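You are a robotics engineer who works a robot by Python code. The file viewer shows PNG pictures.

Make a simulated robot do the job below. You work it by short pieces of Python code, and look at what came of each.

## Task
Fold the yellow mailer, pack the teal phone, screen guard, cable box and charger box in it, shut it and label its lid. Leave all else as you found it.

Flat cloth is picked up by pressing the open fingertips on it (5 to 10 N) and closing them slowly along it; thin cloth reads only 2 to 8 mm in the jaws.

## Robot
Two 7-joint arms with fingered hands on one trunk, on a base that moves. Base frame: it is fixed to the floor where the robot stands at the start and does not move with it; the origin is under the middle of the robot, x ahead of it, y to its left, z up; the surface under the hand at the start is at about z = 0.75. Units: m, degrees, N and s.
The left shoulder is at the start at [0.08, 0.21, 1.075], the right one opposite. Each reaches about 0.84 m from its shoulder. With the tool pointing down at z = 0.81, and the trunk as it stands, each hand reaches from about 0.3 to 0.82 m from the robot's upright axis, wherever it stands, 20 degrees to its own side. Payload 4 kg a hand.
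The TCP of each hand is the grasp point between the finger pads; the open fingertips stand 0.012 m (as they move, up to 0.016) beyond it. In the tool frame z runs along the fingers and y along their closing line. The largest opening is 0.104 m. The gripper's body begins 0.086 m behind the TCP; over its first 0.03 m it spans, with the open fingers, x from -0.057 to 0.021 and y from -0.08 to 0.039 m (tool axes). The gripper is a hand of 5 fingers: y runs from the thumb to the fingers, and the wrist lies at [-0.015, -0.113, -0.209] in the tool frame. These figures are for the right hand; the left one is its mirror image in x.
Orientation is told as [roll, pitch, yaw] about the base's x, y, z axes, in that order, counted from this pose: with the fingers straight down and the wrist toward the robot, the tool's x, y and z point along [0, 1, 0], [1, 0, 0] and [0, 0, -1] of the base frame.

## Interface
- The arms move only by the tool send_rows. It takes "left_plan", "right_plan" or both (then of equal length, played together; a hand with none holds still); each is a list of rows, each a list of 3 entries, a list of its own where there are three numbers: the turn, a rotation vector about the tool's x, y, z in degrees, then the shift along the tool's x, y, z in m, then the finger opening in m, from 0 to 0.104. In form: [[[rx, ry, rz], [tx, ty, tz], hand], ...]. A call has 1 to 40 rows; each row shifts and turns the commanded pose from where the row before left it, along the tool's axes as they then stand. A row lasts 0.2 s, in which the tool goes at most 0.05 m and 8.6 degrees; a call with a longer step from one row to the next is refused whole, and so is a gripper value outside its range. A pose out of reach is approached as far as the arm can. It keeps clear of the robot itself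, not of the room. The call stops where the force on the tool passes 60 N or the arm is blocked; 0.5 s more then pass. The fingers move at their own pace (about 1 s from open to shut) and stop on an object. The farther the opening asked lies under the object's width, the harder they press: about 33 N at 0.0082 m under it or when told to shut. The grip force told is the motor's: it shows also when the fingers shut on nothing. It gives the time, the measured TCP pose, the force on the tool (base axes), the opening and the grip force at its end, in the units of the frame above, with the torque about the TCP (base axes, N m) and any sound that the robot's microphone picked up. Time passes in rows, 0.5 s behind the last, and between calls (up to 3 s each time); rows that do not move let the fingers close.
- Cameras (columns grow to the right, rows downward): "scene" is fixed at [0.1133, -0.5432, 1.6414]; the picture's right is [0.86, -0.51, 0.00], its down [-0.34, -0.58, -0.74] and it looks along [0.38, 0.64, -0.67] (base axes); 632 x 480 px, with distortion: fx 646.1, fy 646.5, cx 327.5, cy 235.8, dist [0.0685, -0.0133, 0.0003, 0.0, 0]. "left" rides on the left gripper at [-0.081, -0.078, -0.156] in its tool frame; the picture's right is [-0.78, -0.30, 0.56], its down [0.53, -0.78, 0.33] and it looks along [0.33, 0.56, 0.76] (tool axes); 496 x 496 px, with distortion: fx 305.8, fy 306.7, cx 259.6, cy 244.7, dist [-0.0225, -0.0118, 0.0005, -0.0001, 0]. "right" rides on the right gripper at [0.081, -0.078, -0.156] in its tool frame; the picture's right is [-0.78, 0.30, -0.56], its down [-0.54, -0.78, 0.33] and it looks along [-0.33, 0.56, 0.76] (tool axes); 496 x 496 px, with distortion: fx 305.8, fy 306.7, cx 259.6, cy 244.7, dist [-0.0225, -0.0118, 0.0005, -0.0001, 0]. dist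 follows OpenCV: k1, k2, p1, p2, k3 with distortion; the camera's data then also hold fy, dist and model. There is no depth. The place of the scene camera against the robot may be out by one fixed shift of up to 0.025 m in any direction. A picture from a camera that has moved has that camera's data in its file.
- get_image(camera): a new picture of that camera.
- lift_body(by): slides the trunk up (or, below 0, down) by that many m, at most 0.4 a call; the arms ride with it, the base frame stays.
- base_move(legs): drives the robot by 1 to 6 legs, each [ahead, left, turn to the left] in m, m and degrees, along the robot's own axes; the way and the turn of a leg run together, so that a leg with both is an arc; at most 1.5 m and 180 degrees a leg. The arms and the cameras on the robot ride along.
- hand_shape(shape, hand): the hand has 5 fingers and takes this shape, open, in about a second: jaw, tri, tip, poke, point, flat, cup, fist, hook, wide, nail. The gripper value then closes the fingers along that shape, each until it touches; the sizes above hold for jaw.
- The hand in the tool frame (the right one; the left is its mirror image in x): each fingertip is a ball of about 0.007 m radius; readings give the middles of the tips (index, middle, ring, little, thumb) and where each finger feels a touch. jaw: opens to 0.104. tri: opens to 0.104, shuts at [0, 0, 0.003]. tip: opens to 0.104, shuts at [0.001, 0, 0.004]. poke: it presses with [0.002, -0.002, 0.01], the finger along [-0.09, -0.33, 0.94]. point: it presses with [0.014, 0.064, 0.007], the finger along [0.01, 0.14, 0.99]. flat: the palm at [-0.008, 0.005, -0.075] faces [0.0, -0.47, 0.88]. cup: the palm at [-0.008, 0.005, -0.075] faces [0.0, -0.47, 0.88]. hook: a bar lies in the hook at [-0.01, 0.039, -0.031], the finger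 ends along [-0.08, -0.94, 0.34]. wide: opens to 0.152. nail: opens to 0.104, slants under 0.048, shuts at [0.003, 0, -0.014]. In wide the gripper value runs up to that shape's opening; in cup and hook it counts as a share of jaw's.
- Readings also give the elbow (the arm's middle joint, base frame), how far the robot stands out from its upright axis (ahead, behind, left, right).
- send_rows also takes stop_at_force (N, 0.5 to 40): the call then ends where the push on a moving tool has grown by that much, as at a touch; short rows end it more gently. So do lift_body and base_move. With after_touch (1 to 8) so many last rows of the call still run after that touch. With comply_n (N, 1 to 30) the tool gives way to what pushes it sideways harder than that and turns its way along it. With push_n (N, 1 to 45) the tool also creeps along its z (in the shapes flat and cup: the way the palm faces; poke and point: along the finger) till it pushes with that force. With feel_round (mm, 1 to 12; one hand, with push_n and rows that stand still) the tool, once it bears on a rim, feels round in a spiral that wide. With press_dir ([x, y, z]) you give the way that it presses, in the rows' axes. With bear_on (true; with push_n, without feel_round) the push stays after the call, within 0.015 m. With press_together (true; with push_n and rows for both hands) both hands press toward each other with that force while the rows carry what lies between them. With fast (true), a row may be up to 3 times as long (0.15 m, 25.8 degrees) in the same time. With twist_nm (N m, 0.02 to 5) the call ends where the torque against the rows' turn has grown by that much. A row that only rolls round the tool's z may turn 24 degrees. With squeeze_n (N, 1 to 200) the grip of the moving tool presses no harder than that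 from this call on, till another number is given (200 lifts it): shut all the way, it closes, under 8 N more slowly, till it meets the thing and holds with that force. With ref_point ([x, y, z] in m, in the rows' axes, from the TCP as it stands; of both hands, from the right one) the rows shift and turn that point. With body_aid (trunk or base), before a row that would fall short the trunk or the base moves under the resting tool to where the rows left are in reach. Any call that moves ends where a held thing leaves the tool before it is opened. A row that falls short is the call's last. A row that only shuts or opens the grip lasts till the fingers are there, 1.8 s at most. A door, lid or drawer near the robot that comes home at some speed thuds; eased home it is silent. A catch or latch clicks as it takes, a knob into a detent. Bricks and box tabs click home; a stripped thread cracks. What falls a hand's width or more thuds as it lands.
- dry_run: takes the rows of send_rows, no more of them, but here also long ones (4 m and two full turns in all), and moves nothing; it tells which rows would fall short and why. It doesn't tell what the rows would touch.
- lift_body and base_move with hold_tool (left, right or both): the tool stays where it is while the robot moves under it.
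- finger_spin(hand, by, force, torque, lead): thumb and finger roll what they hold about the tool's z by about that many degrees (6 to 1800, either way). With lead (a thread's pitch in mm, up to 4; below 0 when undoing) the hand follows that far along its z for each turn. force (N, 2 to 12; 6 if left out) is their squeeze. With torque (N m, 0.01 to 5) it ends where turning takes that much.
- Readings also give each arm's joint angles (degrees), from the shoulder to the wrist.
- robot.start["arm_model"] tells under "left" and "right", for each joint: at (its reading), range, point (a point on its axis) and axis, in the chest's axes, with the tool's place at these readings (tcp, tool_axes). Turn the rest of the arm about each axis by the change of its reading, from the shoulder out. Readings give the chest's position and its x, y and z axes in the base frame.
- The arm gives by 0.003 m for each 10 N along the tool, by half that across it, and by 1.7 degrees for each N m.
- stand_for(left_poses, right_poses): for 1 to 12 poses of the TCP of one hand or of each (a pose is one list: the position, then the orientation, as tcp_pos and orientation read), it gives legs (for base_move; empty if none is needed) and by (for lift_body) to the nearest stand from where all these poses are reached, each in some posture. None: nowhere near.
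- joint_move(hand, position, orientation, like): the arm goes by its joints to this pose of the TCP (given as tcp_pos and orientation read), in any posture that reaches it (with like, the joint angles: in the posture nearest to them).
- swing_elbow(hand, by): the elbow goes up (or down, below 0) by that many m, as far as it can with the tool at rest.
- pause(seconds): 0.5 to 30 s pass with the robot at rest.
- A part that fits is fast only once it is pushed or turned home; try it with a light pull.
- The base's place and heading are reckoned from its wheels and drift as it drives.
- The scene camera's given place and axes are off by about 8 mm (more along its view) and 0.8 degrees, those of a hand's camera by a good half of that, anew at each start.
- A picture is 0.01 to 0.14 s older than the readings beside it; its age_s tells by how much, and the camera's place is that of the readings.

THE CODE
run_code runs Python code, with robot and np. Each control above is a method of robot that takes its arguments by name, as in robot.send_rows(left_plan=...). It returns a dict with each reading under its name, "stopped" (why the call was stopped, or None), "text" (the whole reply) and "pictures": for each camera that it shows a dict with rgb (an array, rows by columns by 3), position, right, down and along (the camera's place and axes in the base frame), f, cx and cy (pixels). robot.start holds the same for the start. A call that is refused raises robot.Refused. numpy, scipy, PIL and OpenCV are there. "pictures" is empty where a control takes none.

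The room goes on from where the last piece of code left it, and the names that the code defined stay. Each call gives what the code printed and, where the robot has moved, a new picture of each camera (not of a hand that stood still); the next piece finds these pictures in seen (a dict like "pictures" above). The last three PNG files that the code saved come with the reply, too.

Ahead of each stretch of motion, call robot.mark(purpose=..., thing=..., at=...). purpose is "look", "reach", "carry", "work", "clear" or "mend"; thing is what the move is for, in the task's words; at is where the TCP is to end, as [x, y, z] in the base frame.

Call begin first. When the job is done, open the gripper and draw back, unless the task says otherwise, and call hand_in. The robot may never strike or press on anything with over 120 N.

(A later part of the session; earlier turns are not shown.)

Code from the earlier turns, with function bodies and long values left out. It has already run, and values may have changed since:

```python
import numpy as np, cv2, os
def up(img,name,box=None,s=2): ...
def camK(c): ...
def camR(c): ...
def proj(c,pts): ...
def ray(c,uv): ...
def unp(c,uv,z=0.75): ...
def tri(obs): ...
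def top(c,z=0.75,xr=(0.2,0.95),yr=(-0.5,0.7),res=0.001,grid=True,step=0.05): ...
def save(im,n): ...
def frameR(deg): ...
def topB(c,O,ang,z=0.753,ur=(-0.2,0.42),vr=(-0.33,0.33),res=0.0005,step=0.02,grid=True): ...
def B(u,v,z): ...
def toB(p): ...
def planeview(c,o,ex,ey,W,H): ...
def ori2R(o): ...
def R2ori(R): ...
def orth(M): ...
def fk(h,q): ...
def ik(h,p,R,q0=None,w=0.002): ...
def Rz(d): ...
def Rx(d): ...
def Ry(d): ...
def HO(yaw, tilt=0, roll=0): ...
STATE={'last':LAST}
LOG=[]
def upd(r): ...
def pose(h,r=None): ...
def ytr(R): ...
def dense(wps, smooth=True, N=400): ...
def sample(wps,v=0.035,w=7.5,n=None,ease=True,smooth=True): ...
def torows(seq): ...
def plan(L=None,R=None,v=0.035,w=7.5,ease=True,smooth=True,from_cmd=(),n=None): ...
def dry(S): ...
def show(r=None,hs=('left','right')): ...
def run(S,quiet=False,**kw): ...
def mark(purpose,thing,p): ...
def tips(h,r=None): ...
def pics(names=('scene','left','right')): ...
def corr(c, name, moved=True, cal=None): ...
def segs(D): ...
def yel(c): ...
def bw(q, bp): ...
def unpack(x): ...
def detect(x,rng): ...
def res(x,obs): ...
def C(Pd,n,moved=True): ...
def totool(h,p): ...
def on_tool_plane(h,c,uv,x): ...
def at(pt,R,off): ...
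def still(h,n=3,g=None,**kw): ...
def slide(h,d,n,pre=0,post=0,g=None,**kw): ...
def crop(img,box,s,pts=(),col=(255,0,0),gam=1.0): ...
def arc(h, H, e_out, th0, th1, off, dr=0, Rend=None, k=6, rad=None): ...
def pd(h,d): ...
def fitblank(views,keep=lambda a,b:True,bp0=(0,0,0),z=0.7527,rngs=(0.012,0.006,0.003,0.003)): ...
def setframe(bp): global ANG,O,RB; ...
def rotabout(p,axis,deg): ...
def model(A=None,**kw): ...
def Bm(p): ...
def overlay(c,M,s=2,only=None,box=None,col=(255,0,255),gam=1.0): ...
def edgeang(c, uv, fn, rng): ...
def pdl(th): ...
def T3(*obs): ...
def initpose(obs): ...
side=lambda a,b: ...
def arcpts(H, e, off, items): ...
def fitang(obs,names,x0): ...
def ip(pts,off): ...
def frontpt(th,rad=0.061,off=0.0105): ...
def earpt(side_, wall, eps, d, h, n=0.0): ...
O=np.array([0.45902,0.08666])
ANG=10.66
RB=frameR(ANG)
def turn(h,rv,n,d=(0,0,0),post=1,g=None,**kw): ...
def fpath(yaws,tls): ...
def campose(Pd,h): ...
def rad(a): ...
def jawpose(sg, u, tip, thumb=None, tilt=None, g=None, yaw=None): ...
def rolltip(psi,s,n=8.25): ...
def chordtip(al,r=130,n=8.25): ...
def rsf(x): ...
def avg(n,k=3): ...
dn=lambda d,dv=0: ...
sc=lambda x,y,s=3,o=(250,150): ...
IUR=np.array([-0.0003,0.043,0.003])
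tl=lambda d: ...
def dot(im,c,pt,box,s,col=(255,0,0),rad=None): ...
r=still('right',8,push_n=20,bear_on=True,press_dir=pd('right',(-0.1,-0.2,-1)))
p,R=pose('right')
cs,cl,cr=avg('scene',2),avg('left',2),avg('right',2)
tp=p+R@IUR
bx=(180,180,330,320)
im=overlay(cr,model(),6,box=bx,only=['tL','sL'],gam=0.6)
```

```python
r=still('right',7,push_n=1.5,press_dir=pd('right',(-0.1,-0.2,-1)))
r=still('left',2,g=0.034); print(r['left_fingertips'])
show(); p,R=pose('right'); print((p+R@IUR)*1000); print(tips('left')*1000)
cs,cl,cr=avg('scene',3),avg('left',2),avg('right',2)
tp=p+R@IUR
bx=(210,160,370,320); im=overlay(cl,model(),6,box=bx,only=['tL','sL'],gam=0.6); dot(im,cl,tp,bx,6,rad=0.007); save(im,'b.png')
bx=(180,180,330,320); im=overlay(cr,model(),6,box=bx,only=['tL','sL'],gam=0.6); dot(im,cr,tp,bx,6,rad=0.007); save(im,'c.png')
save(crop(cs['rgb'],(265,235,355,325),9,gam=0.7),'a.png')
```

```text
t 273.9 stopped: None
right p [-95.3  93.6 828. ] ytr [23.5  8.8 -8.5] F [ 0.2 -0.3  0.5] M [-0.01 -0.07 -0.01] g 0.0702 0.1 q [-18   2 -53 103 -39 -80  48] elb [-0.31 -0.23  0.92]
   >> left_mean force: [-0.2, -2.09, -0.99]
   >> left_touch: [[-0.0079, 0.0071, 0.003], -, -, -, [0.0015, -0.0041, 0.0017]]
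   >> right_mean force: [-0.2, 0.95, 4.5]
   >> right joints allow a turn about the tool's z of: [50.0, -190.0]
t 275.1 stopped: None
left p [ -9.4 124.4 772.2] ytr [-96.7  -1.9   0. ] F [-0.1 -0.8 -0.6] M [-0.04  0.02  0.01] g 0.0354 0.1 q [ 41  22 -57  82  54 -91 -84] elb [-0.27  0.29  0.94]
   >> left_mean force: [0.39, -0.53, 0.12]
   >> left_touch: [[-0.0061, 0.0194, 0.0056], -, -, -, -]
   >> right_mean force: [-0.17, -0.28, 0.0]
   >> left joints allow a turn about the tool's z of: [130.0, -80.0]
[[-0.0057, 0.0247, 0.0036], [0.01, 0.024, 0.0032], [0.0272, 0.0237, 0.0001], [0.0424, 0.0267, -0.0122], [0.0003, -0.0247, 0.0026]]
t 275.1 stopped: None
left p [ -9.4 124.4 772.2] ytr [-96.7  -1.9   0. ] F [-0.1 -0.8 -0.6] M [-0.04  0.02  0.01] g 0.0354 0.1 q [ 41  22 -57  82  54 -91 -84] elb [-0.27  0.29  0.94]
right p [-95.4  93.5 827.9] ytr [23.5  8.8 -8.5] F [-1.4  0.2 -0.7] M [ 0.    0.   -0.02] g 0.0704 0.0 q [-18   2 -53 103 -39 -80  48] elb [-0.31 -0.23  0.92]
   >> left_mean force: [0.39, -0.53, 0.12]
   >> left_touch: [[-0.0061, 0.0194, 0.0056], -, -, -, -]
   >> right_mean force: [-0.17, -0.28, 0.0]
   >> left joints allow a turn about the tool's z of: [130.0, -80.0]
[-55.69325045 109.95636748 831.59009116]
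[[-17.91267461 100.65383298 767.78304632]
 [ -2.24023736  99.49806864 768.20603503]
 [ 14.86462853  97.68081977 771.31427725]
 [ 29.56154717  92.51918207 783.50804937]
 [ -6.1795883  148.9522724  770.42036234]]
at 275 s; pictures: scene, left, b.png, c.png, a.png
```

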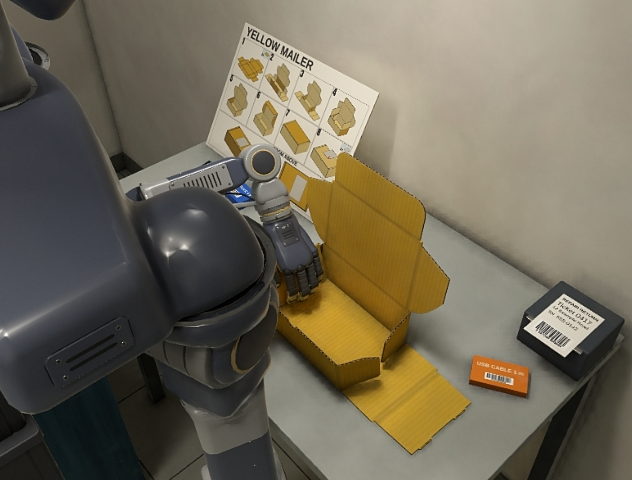

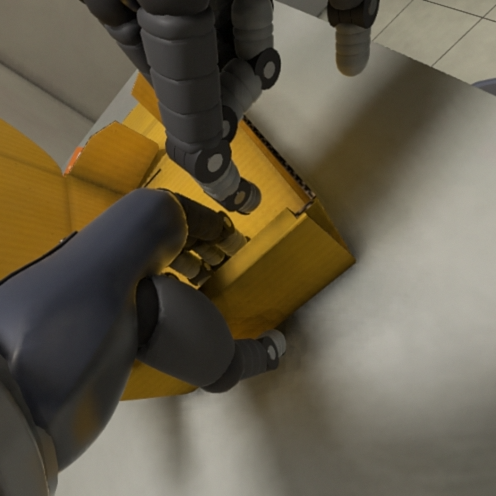

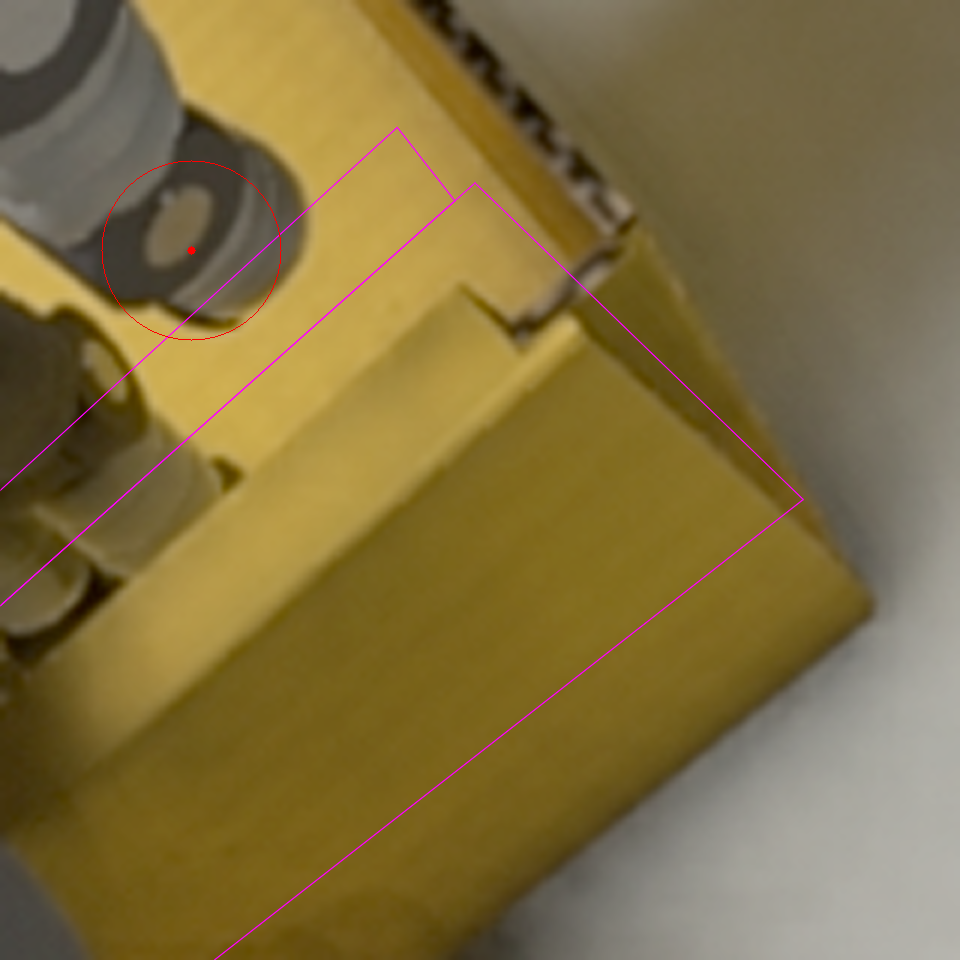

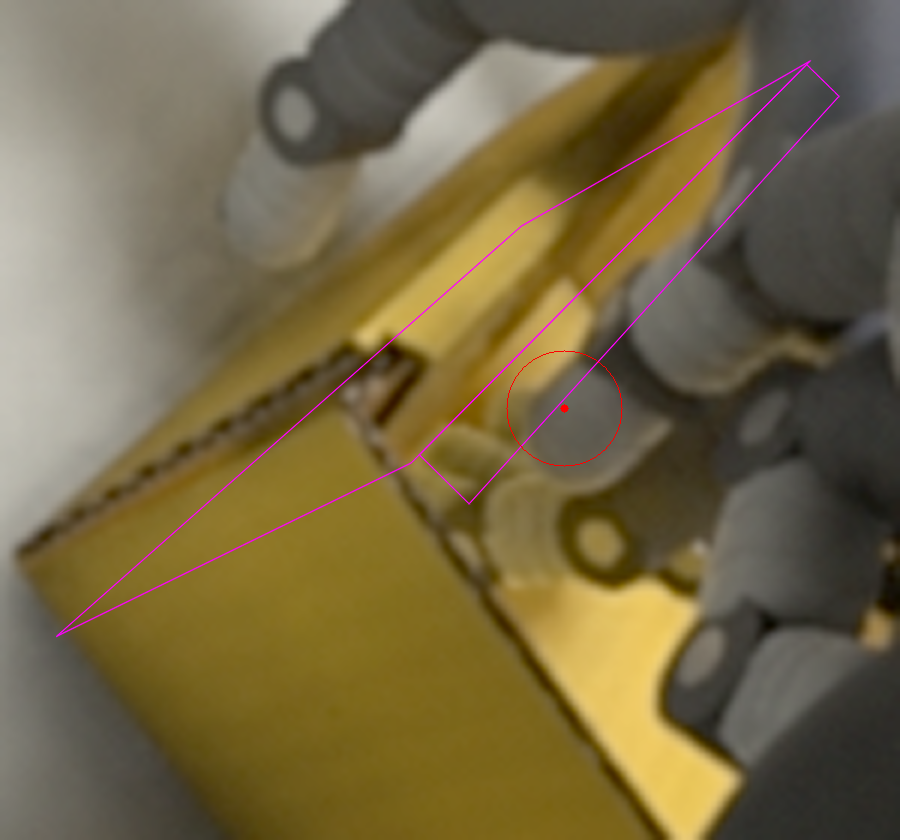

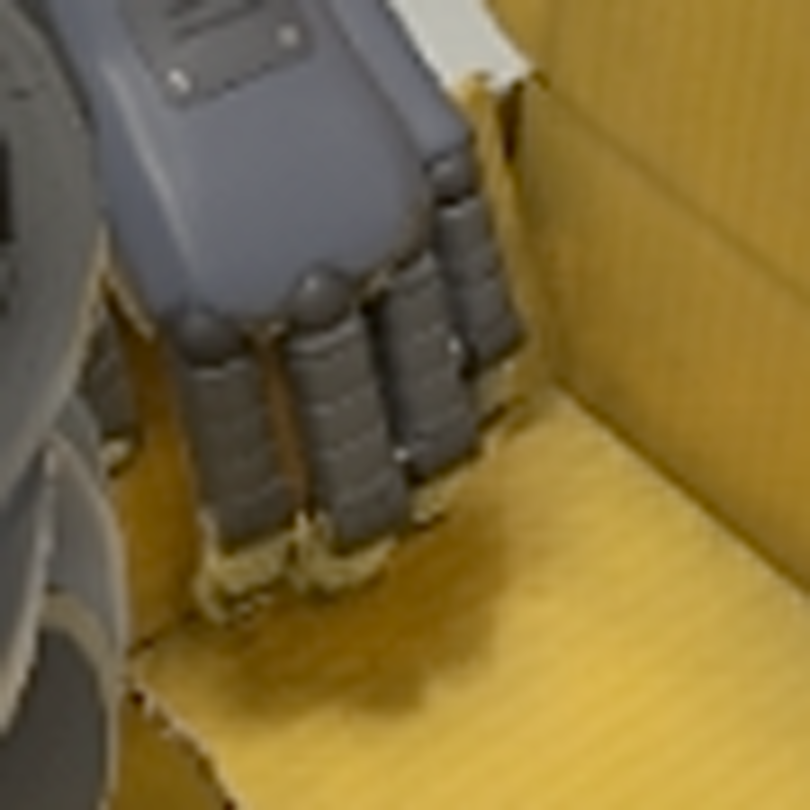

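```python
cS=avg('scene',4); cL=avg('left',4); cR=avg('right',4)
save(crop(cS['rgb'],(250,150,560,400),3),'s.png')
save(crop(cL['rgb'],(0,0,496,496),2),'l.png')
save(crop(cR['rgb'],(0,0,496,496),2),'r.png')
```

```text
at 275 s; pictures: s.png, l.png, r.png
```

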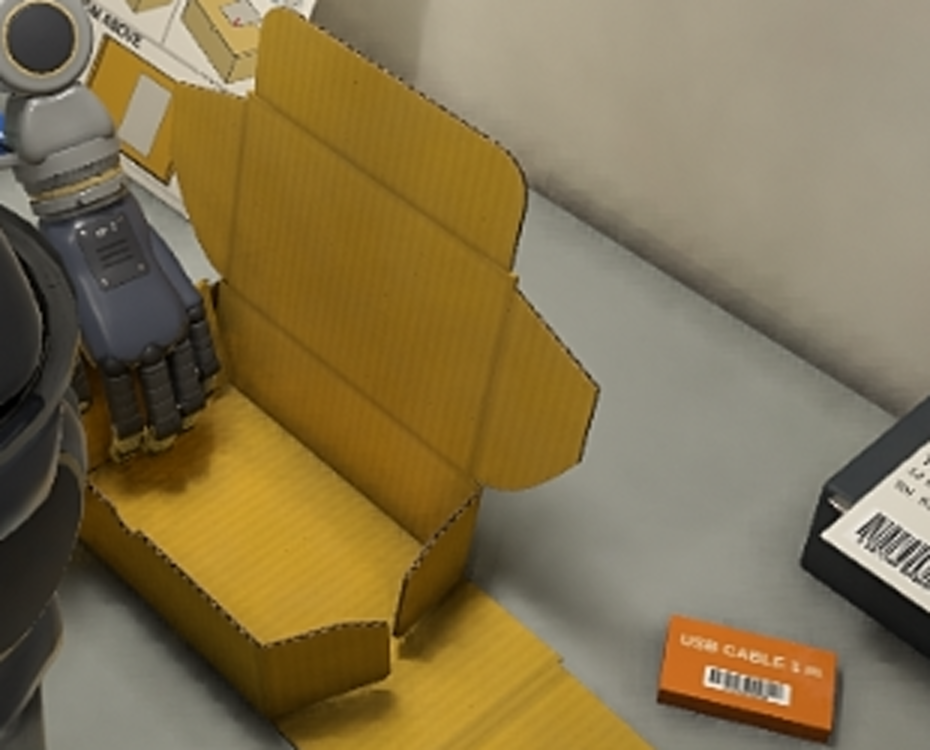

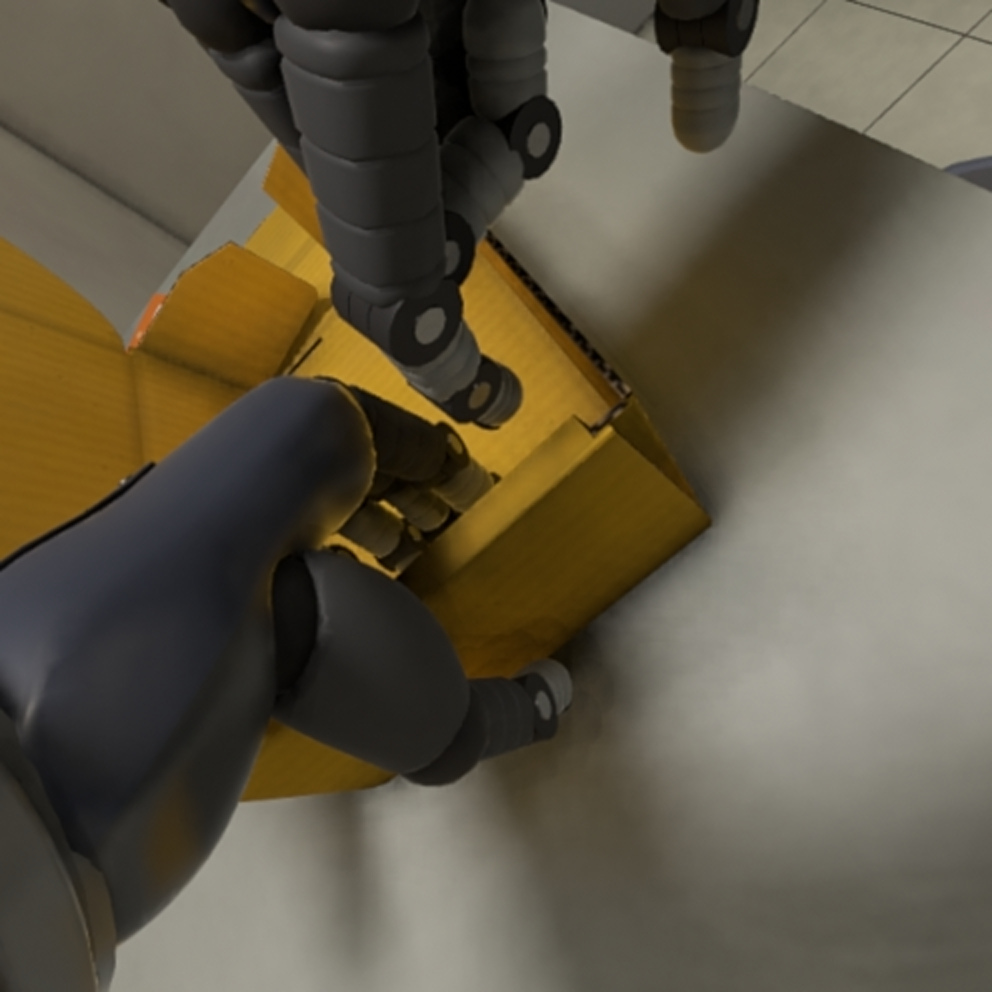

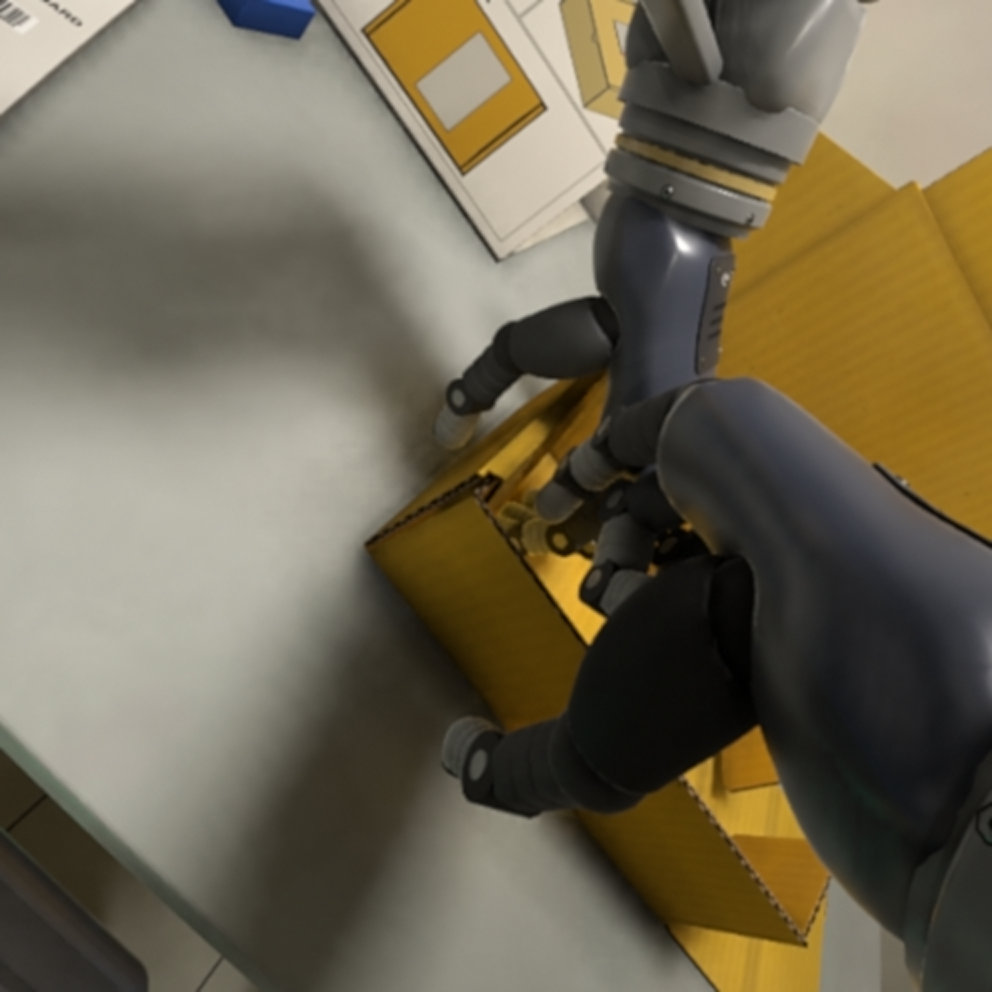

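```python
h2=lambda x,y:(x/2-0.25,y/2-0.25)
obs=[(cL,(-0.0745,0.118),h2(711,522)),(cR,(-0.0745,0.118),h2(367,545)),(cR,(-0.0745,-0.118),h2(665,922)),(cS,(-0.0745,-0.118),sc(275,718)),(cS,(0.0745,-0.118),sc(470,580))]
bp=initpose(obs)
_O,_A=O.copy(),ANG
setframe(bp)
M=model()
save(overlay(cS,M,3,box=(250,150,560,400)),'s.png'); save(overlay(cL,M,2,only=['base','front','sL','tL','iL','slot']),'l.png'); save(overlay(cR,M,2,only=['base','front','sL','tL','iL','slot','sR']),'r.png')
show()
```

```text
init [ 5.8 16.8] 2.33 [-1.6 -0.4 -3.  -1.2  0.7  0.   1.2  2.  -0.6 -0.2]
frame [0.49435435 0.09781293] 10.951257820107477
t 275.1 stopped: None
left p [-10.8 108.1 772.2] ytr [-99.1  -1.9   0. ] F [-0.2 -0.8 -0.6] M [-0.04  0.02  0.01] g 0.0354 0.1 q [ 41  22 -57  82  54 -91 -84] elb [-0.27  0.29  0.94]
right p [-98.   80.8 827.9] ytr [21.1  8.8 -8.5] F [-1.4  0.3 -0.7] M [ 0.    0.   -0.02] g 0.0704 0.0 q [-18   2 -53 103 -39 -80  48] elb [-0.33 -0.23  0.92]
   >> left_mean force: [0.39, -0.53, 0.12]
   >> left_touch: [[-0.0061, 0.0194, 0.0056], -, -, -, -]
   >> right_mean force: [-0.17, -0.28, 0.0]
   >> left joints allow a turn about the tool's z of: [130.0, -80.0]
at 275 s; pictures: s.png, l.png, r.png
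```

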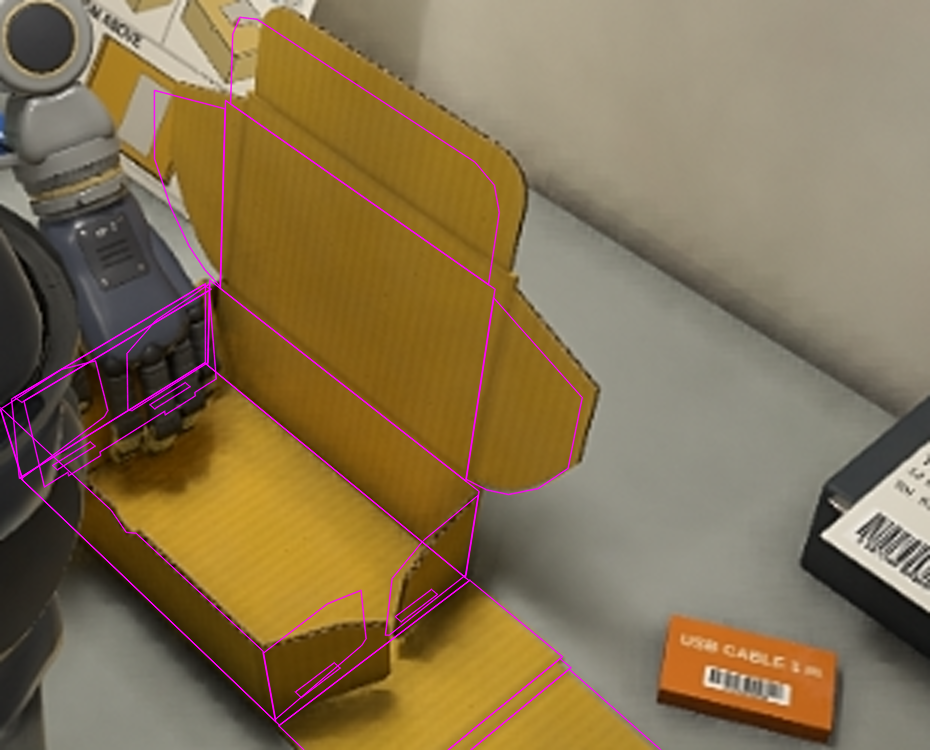

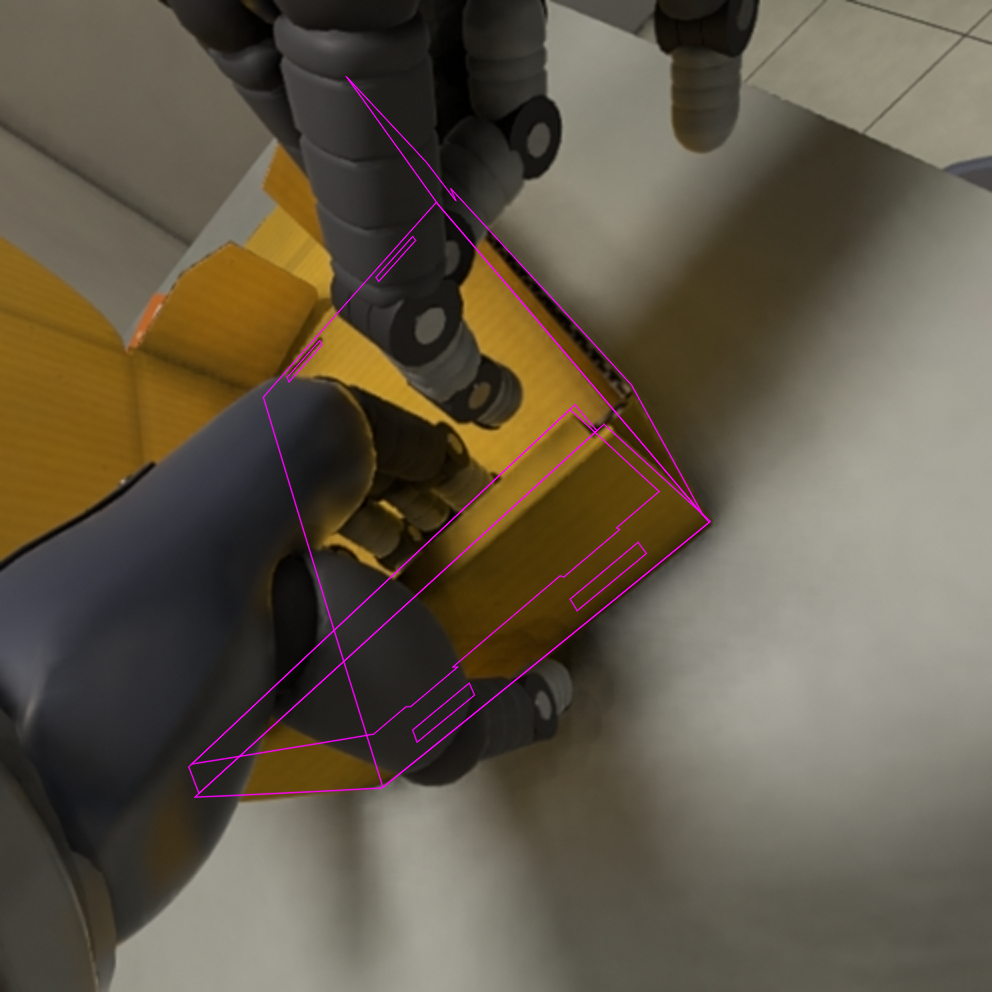

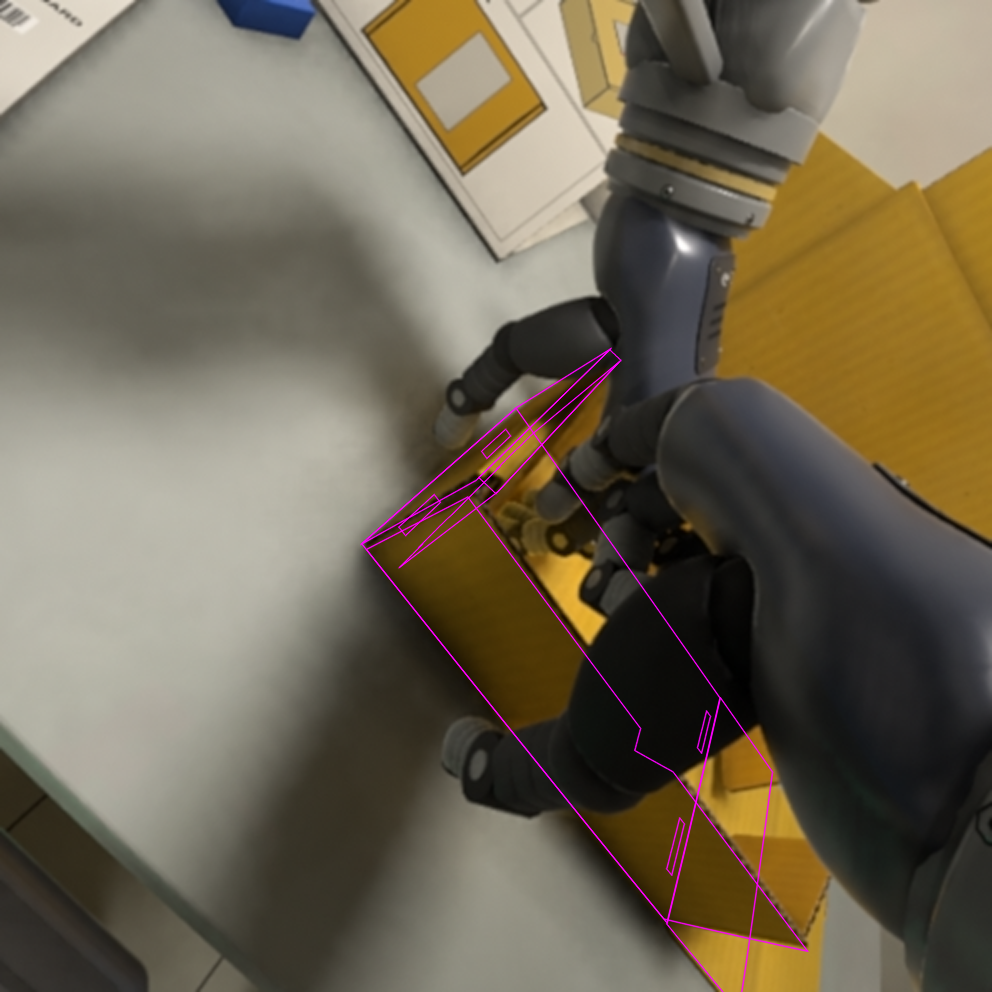

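```python
bl=(220,160,370,280); br=(170,190,320,310)
save(crop(cL['rgb'],bl,7,gam=0.7),'l.png'); save(crop(cR['rgb'],br,7,gam=0.7),'r.png')
print(np.round(tips('left')*1000,1)); print(np.round(tips('right')*1000,1))
print(np.round(toB(cL['position'])*1000),np.round(toB(cR['position'])*1000))
```

```text
[[-20.3  84.7 767.8]
 [ -4.7  83.  768.2]
 [ 12.3  80.4 771.3]
 [ 26.8  74.7 783.5]
 [ -6.6 132.5 770.4]]
[[ -57.8   95.4  831.4]
 [-108.    74.6  874.4]
 [-106.8   60.3  884. ]
 [-104.7   48.1  892. ]
 [-137.5   65.7  819.8]]
[-84. 195. 929.] [-231.  142.  959.]
at 275 s; pictures: l.png, r.png
```

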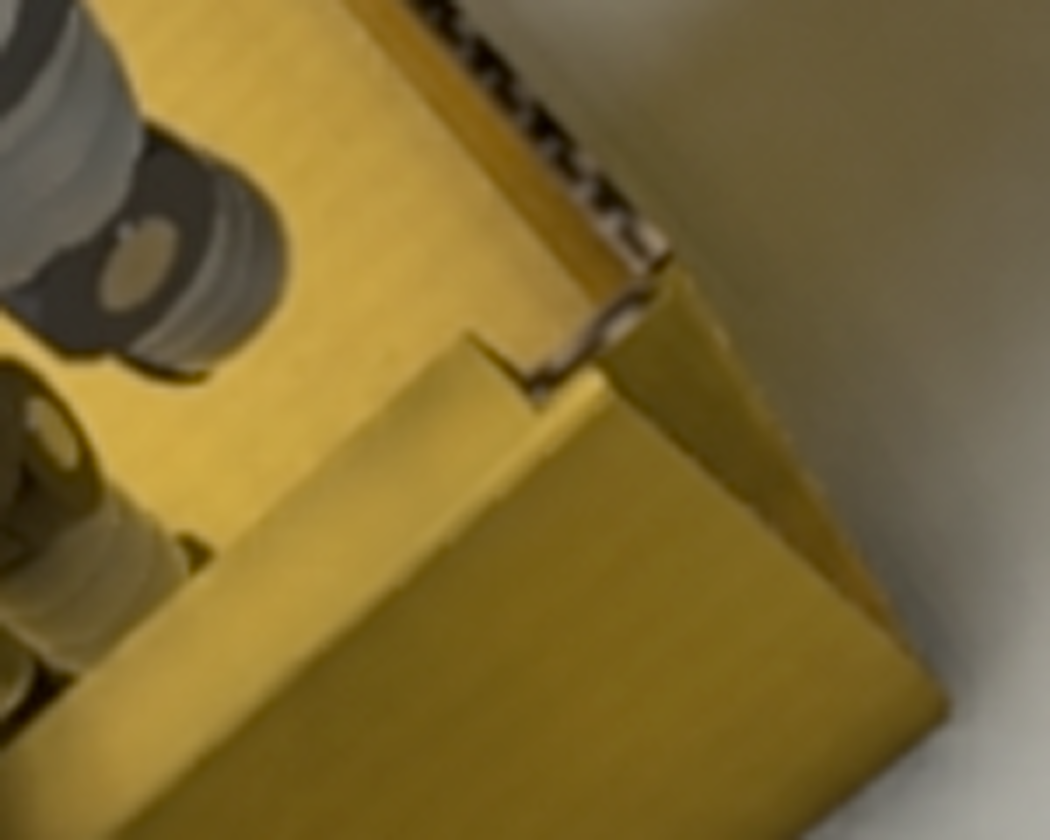

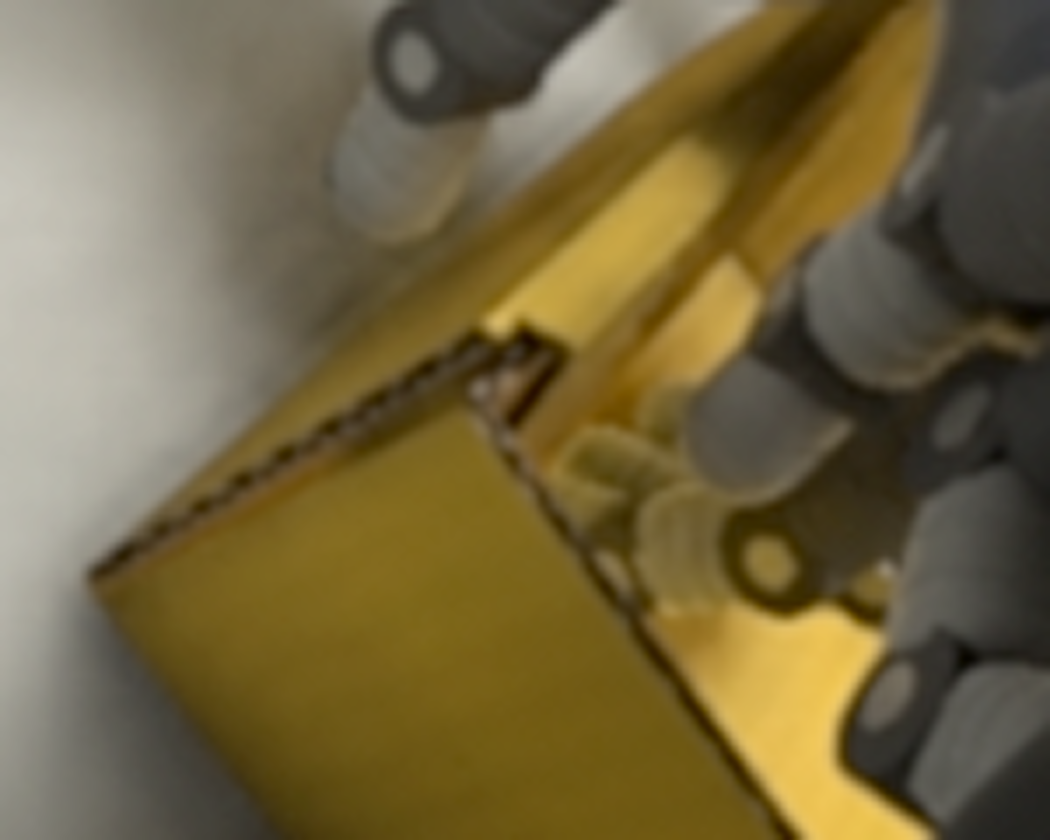

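```python
fl=lambda x,y:(x/7+bl[0]-0.43,y/7+bl[1]-0.43); fr=lambda x,y:(x/7+br[0]-0.43,y/7+br[1]-0.43)
print('strip inner corner'); T3((cL,fl(468,337)),(cR,fr(567,345)))
print('strip outer corner'); T3((cL,fl(538,408)),(cR,fr(520,322)))
print('outer wall top corner'); T3((cL,fl(610,385)),(cR,fr(475,328)))
print('front wall top corner'); T3((cL,fl(672,258)),(cR,fr(470,395)))
print('base corner'); T3((cL,fl(950,712)),(cR,fr(90,580)))
```

```text
strip inner corner
[-71.2 112.7 828.9] [[-2.6, -1.3], [-1.8, -0.3]]
strip outer corner
[-71.3 117.3 825.6] [[-3.5, -1.7], [-2.3, -0.5]]
outer wall top corner
[-75.5 119.4 824.6] [[-2.5, -1.2], [-1.7, -0.4]]
front wall top corner
[-83.  115.6 825.3] [[-3.4, -1.6], [-2.3, -0.5]]
base corner
[-74.2 117.3 752.1] [[-2.4, -1.2], [-1.8, -0.6]]
at 275 s; pictures: none, as the robot has not moved
```

```python
for r in LOG[-32:]:
    tl=[i for i,t in enumerate(r['left_touch']) if t is not None and t!='-'] if 'left_touch' in r else None
    pl,Rl=pose('left',r); pr,Rr=pose('right',r)
    print(r['time'],'L',np.round(pl*1000,1),ytr(Rl),'g',r['left_grip_width'],r['left_finger_force'],tl,'F',np.round(np.array(r['left_ft_force'])@RB,1),'| R',np.round(tips('right',r)[0]*1000,1),np.round(np.array(r['right_ft_force'])@RB,1),r['stopped'])
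```

```text
188.7 L [-12.8  95.7 821.3] [-97.7  26.7   0.3] g 0.0573 5.4 [0, 1, 4] F [0.9 8.1 6.6] | R [ -21.8 -108.3  771.8] [ 1.4  0.  30.4] None
191.1 L [-10.1 102.1 785.5] [-98.1   0.1   0. ] g 0.0447 5.5 [1, 4] F [ 0.4 -3.   1.4] | R [ -21.7 -108.9  771.9] [ 1.2  0.1 31.5] stopped in row 8 (left hand): the held thing left the tool; the commanded pose is now the measured one
197.3 L [-10.6 107.5 784.8] [-98.2   0.4  -0.1] g 0.0419 5.0 [0, 1, 2] F [-0.8 -8.1  2.9] | R [ -21.9 -109.   771.2] [ 1.   1.5 32.1] None
210.9 L [-11.  110.6 783.2] [-98.4   0.5   0. ] g 0.031 33.3 [0, 1, 2, 4] F [0.4 2.6 0.3] | R [ -21.9 -108.6  771.2] [-0.4 -0.2 32.5] None
212.0 L [-10.8 108.4 785.4] [-98.3   0.7   0. ] g 0.0394 0.0 [0, 1, 4] F [-0.1 -0.6  0.1] | R [ -21.9 -108.6  771.2] [ 0.4  0.5 31.3] None
214.1 L [ -9.4 106.9 785.5] [-98.4   0.7   0. ] g 0.037 0.8 [0, 1, 2, 4] F [ 0.6 -0.2  1.5] | R [ -24.6 -109.7  775.2] [1.2 1.2 1.7] None
215.3 L [ -9.4 107.  785.2] [-98.4   0.7  -0.1] g 0.0373 0.8 [0, 1, 2] F [-0.6 -0.8  1.2] | R [ -24.6 -110.6  777.1] [1. 2. 0.] None
217.2 L [-10.9 110.9 785.8] [-98.4   0.6  -0.1] g 0.0295 18.1 [0, 1, 2, 4] F [-0.6  1.6 -0.3] | R [ -26.3 -112.2  776.1] [-0.  -0.1  1.2] None
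221.6 L [-11.7 110.8 784.7] [-98.5   4.2  -0.1] g 0.019 33.1 [0, 1, 2, 3, 4] F [-0.8  2.6 -0.2] | R [ -26.5 -111.3  775.8] [ 0.8 -3.3  1.8] None
223.7 L [-10.5 107.3 786. ] [-98.7   2.6   0. ] g 0.0149 33.3 [0, 1, 2, 3, 4] F [-0.7  4.3 -0.6] | R [ -26.2 -111.7  776.1] [ 0.7 -3.7  1.6] None
225.7 L [-12.8 106.9 780.2] [-98.9  -2.    0. ] g 0.0157 32.5 [0, 1, 2, 3, 4] F [-4.1  2.  14.4] | R [ -26.3 -111.7  776.5] [ 2.8 -3.2  0.6] None
227.9 L [-11.3 107.  781.8] [-99.4  -1.7  -0.1] g 0.0265 7.5 [0, 1, 4] F [ 0.1 -0.7 -0.8] | R [ -26.8 -110.3  777.2] [-0.4 -0.2  2.9] None
228.7 L [-13.  106.2 781.3] [-99.1  -1.8   0. ] g 0.0236 0.0 [0, 1] F [-0.5 -1.6  1.3] | R [ -26.7 -110.1  777.3] [-1.2  1.1  2.3] stopped in row 2 (left hand): the held thing left the tool; the commanded pose is now the measured one
230.4 L [-12.6 108.8 779.7] [-99.4  -2.   -0.1] g 0.0108 33.5 [0, 1, 2, 3, 4] F [-2.3  2.2  0.6] | R [ -26.6 -111.8  777.4] [ 1.  -1.9  1.4] None
231.7 L [-13.  107.5 779.1] [-99.3  -1.9  -0.1] g 0.0107 32.7 [0, 1, 2, 3, 4] F [0.2 0.4 0.1] | R [-24.6 -93.1 777.1] [-1.  -0.2  0.2] None
233.5 L [-12.8 107.7 779. ] [-99.   -1.9  -0.1] g 0.0095 33.0 [0, 1, 2, 4] F [0.9 0.3 0.4] | R [-63.9 -33.9 880.6] [-0.4  0.2  0.1] None
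245.1 L [-13.6 107.2 777.5] [-99.2  -1.6   0. ] g 0.0095 13.8 [0, 1, 2, 4] F [-3.   0.7  9.3] | R [-36.1  -7.2 884.9] [ 0.1 -0.2  0. ] None
252.7 L [-13.3 107.4 777.6] [-99.2  -1.6   0. ] g 0.0087 14.7 [0, 1, 2, 3, 4] F [-1.7  1.4  8.7] | R [-61.3 106.4 847.6] [0.4 0.2 0.7] None
254.7 L [-13.3 107.4 777.5] [-99.2  -1.6   0. ] g 0.0087 13.7 [0, 1, 2, 3, 4] F [-2.1  0.   8.6] | R [-60.3 112.5 834.1] [0.5 1.8 3.7] stopped in row 5 (right hand): the force on the tool changed by as much as was asked; the commanded pose now lies on the row's line, as far along as the tool got
256.6 L [-13.5 107.4 777.4] [-99.2  -1.7   0.2] g 0.0087 14.4 [0, 1, 3, 4] F [-0.3  1.3  8.6] | R [-57.5 115.1 829.1] [-2.   3.5 16.6] None
257.7 L [-12.5 105.5 777.9] [-99.1  -1.4   0. ] g 0.0093 14.4 [0, 1, 2, 4] F [-2.4 -6.1  7.9] | R [-62.8 107.5 830. ] [ 1.7  7.  -1.3] None
258.9 L [-12.5 105.3 777.6] [-99.1  -1.4   0.1] g 0.0093 14.2 [0, 1, 2, 4] F [-2.8 -4.8  9.4] | R [-66.1 106.7 830. ] [-1.2  2.7  0.2] stopped in row 3 (right hand): the force on the tool changed by as much as was asked; the commanded pose now lies on the row's line, as far along as the tool got
260.8 L [-14.  104.9 777.1] [-99.2  -1.4  -0.1] g 0.011 14.4 [0, 1, 2, 4] F [-2.5 -3.2  9.4] | R [-61.6 109.4 818.9] [-0.2  3.4  1.7] None
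262.0 L [-13.8 105.  777. ] [-99.1  -1.4   0.2] g 0.0111 14.0 [0, 1, 2, 4] F [-2.6 -3.2  9.3] | R [-62.1 111.7 860.4] [-0.5  0.3 -0.2] None
263.1 L [-13.7 105.1 777. ] [-99.1  -1.4   0.2] g 0.0111 14.2 [0, 1, 2, 4] F [-3.1 -3.7  9.4] | R [-61.8  93.9 842.6] [-1.3 -0.7 -0.9] None
264.7 L [-12.4 105.  776.1] [-99.1  -1.4   0.2] g 0.011 14.4 [0, 1, 2, 4] F [-2.1 -1.6  9.5] | R [-60.6  96.4 837. ] [ 0.7 -1.1  1. ] stopped in row 5 (right hand): the force on the tool changed by as much as was asked; the commanded pose now lies on the row's line, as far along as the tool got
266.6 L [-12.3 107.3 776.5] [-99.   -1.8   0.3] g 0.0088 13.9 [0, 1, 2, 4] F [-0.4 -1.7  8.3] | R [-59.7  99.1 833.3] [-4.5 -1.7 17.5] None
268.3 L [-11.3 105.5 777.5] [-99.   -1.6   0.1] g 0.0088 13.7 [0, 1, 2, 4] F [-1.  -3.5  9. ] | R [-58.9  96.5 832.6] [0.  2.1 3.4] None
269.8 L [-13.  107.4 772. ] [-99.1  -1.9   0. ] g 0.0181 0.0 [2] F [-0.2 -1.4  0. ] | R [-59.5  97.1 832.5] [-0.7  0.2  3.4] None
272.0 L [-12.3 105.5 772.2] [-99.1  -1.9   0. ] g 0.0131 0.0 [0, 1] F [ 0.5 -6.5 -2.8] | R [-59.   94.7 834. ] [-4.4  0.9 21.5] None
273.9 L [-10.9 108.4 772. ] [-99.   -1.9   0. ] g 0.0125 0.0 [0, 4] F [0.4 1.4 0.4] | R [-57.7  95.5 831.5] [ 0.1 -0.3  0.5] None
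275.1 L [-10.8 108.1 772.2] [-99.1  -1.9   0. ] g 0.0354 0.1 [0] F [-0.2 -0.8 -0.6] | R [-57.8  95.4 831.4] [-1.4  0.3 -0.7] None
at 275 s; pictures: none, as the robot has not moved
```

```python
for r in LOG[-9:]: print(r['time'],list(r['pictures'].keys()))
ims=[]
for r in LOG[-9:]:
    if 'right' in r['pictures'] and r['time']>264:
        ims.append(crop(r['pictures']['right']['rgb'],(170,170,350,330),3,gam=0.7))
        cv2.putText(ims[-1],str(r['time']),(5,20),0,0.7,(255,0,0),2)
print(len(ims))
while len(ims)%3: ims.append(np.zeros_like(ims[0]))
if ims: save(np.vstack([np.hstack(ims[i:i+3]) for i in range(0,len(ims),3)]),'r.png')
```

```text
262.0 []
263.1 []
264.7 []
266.6 []
268.3 []
269.8 []
272.0 []
273.9 []
275.1 []
0
at 275 s; pictures: none, as the robot has not moved
```

```python
bl=(200,140,380,390); br=(190,180,340,330)
iL=crop(cL['rgb'],bl,4,gam=0.7); iR=crop(cR['rgb'],br,6,gam=0.7)
for im,c,b,s in ((iL,cL,bl,4),(iR,cR,br,6)):
    dot(im,c,tips('right')[0],b,s,rad=0.007)
    for t in tips('left')[[0,4]]: dot(im,c,t,b,s,col=(0,255,0),rad=0.007)
    dot(im,c,np.array([-71.2,112.7,828.9])/1000,b,s,col=(0,0,255))
save(iL,'l.png'); save(iR,'r.png')
```

```text
at 275 s; pictures: l.png, r.png
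```

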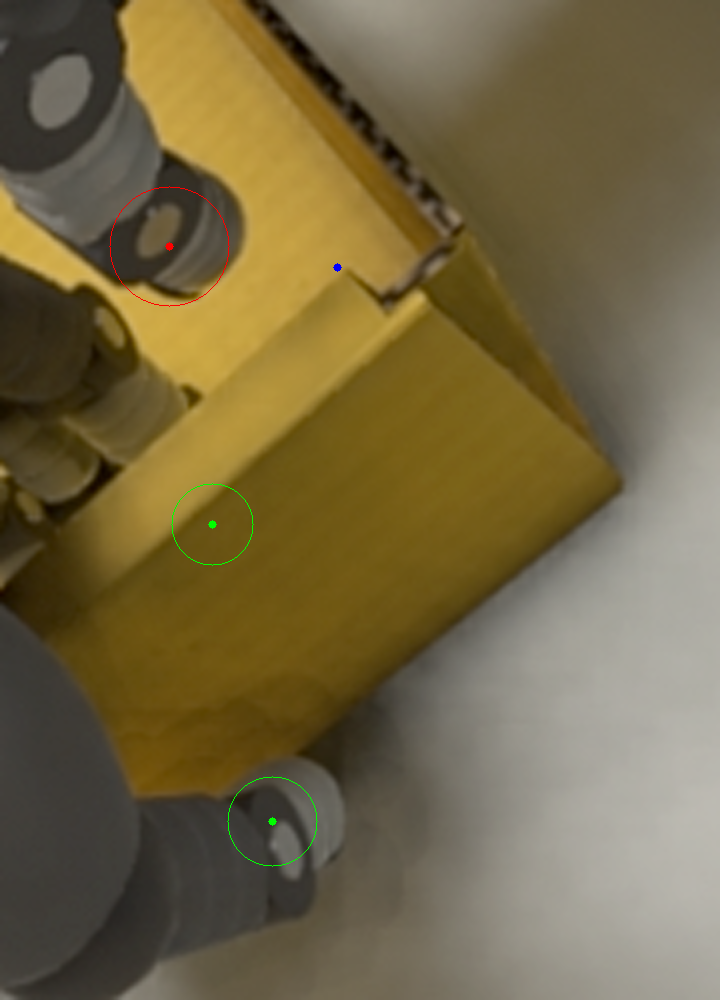

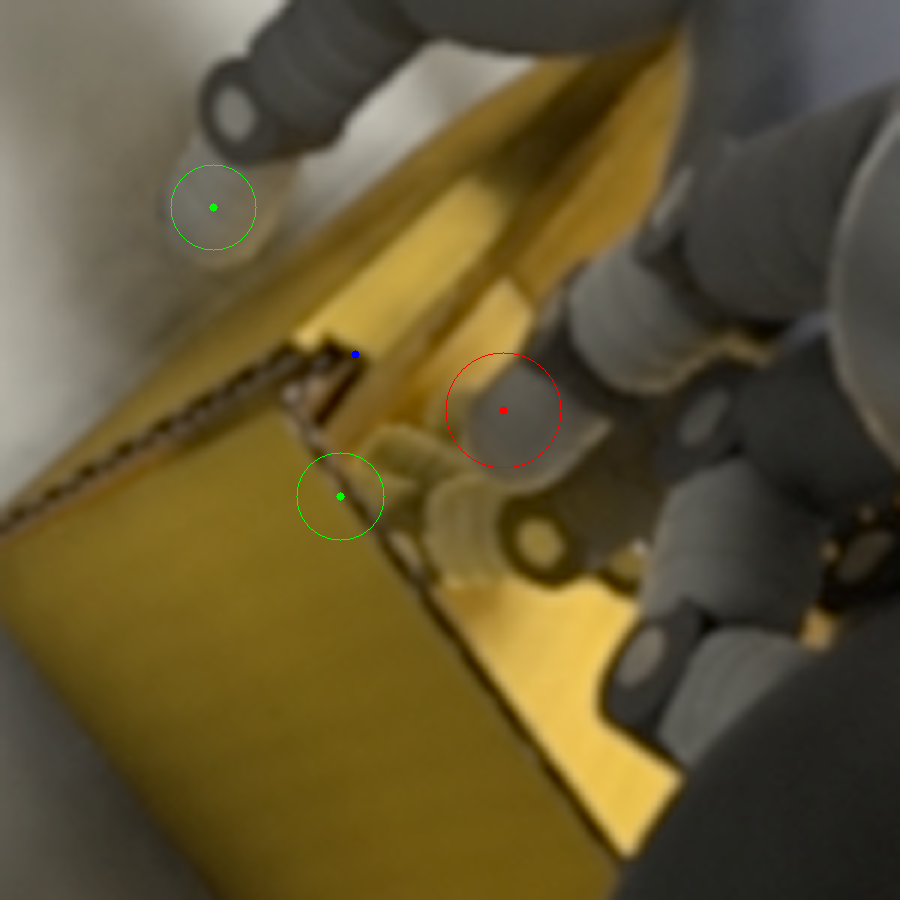

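```python
Rr=pose('right')[1]; IU=np.array(STATE['last']['right_fingertips'][0])
mark('mend','yellow mailer: top of the left wall',at(np.array([-0.055,0.1125,0.836]),Rr,IU))
S=plan(R=ip([(-57,99.5,838,Rr),(-55.5,108,841,Rr),(-55,112.5,839,Rr)],IU),v=0.012)
run(S)
print(np.round(tips('right')[0]*1000,1))
cL=avg('left',3); cR=avg('right',3)
bl=(220,160,370,280); br=(190,180,340,300)
iL=crop(cL['rgb'],bl,7,gam=0.7); iR=crop(cR['rgb'],br,7,gam=0.7)
for im,c,b in ((iL,cL,bl),(iR,cR,br)):
    dot(im,c,tips('right')[0],b,7,rad=0.007); dot(im,c,tips('right')[0]-[0,0,0.010],b,7,col=(0,255,0))
    dot(im,c,np.array([-71.2,112.7,828.9])/1000,b,7,col=(0,0,255))
save(iL,'l.png'); save(iR,'r.png')
```

```text
t 276.1 stopped: None
right p [-95.   97.2 834.3] ytr [21.1  8.8 -8.5] F [1.  1.3 0.4] M [-0.01 -0.02 -0.04] g 0.0704 0.1 q [-21   8 -54 101 -35 -84  51] elb [-0.3  -0.22  0.92]
   >> left_touch: [[-0.0078, 0.0187, 0.0058], -, -, -, -]
   >> right joints allow a turn about the tool's z of: [50.0, -180.0]
[-54.8 111.8 837.8]
at 276 s; pictures: scene, right, l.png, r.png
```

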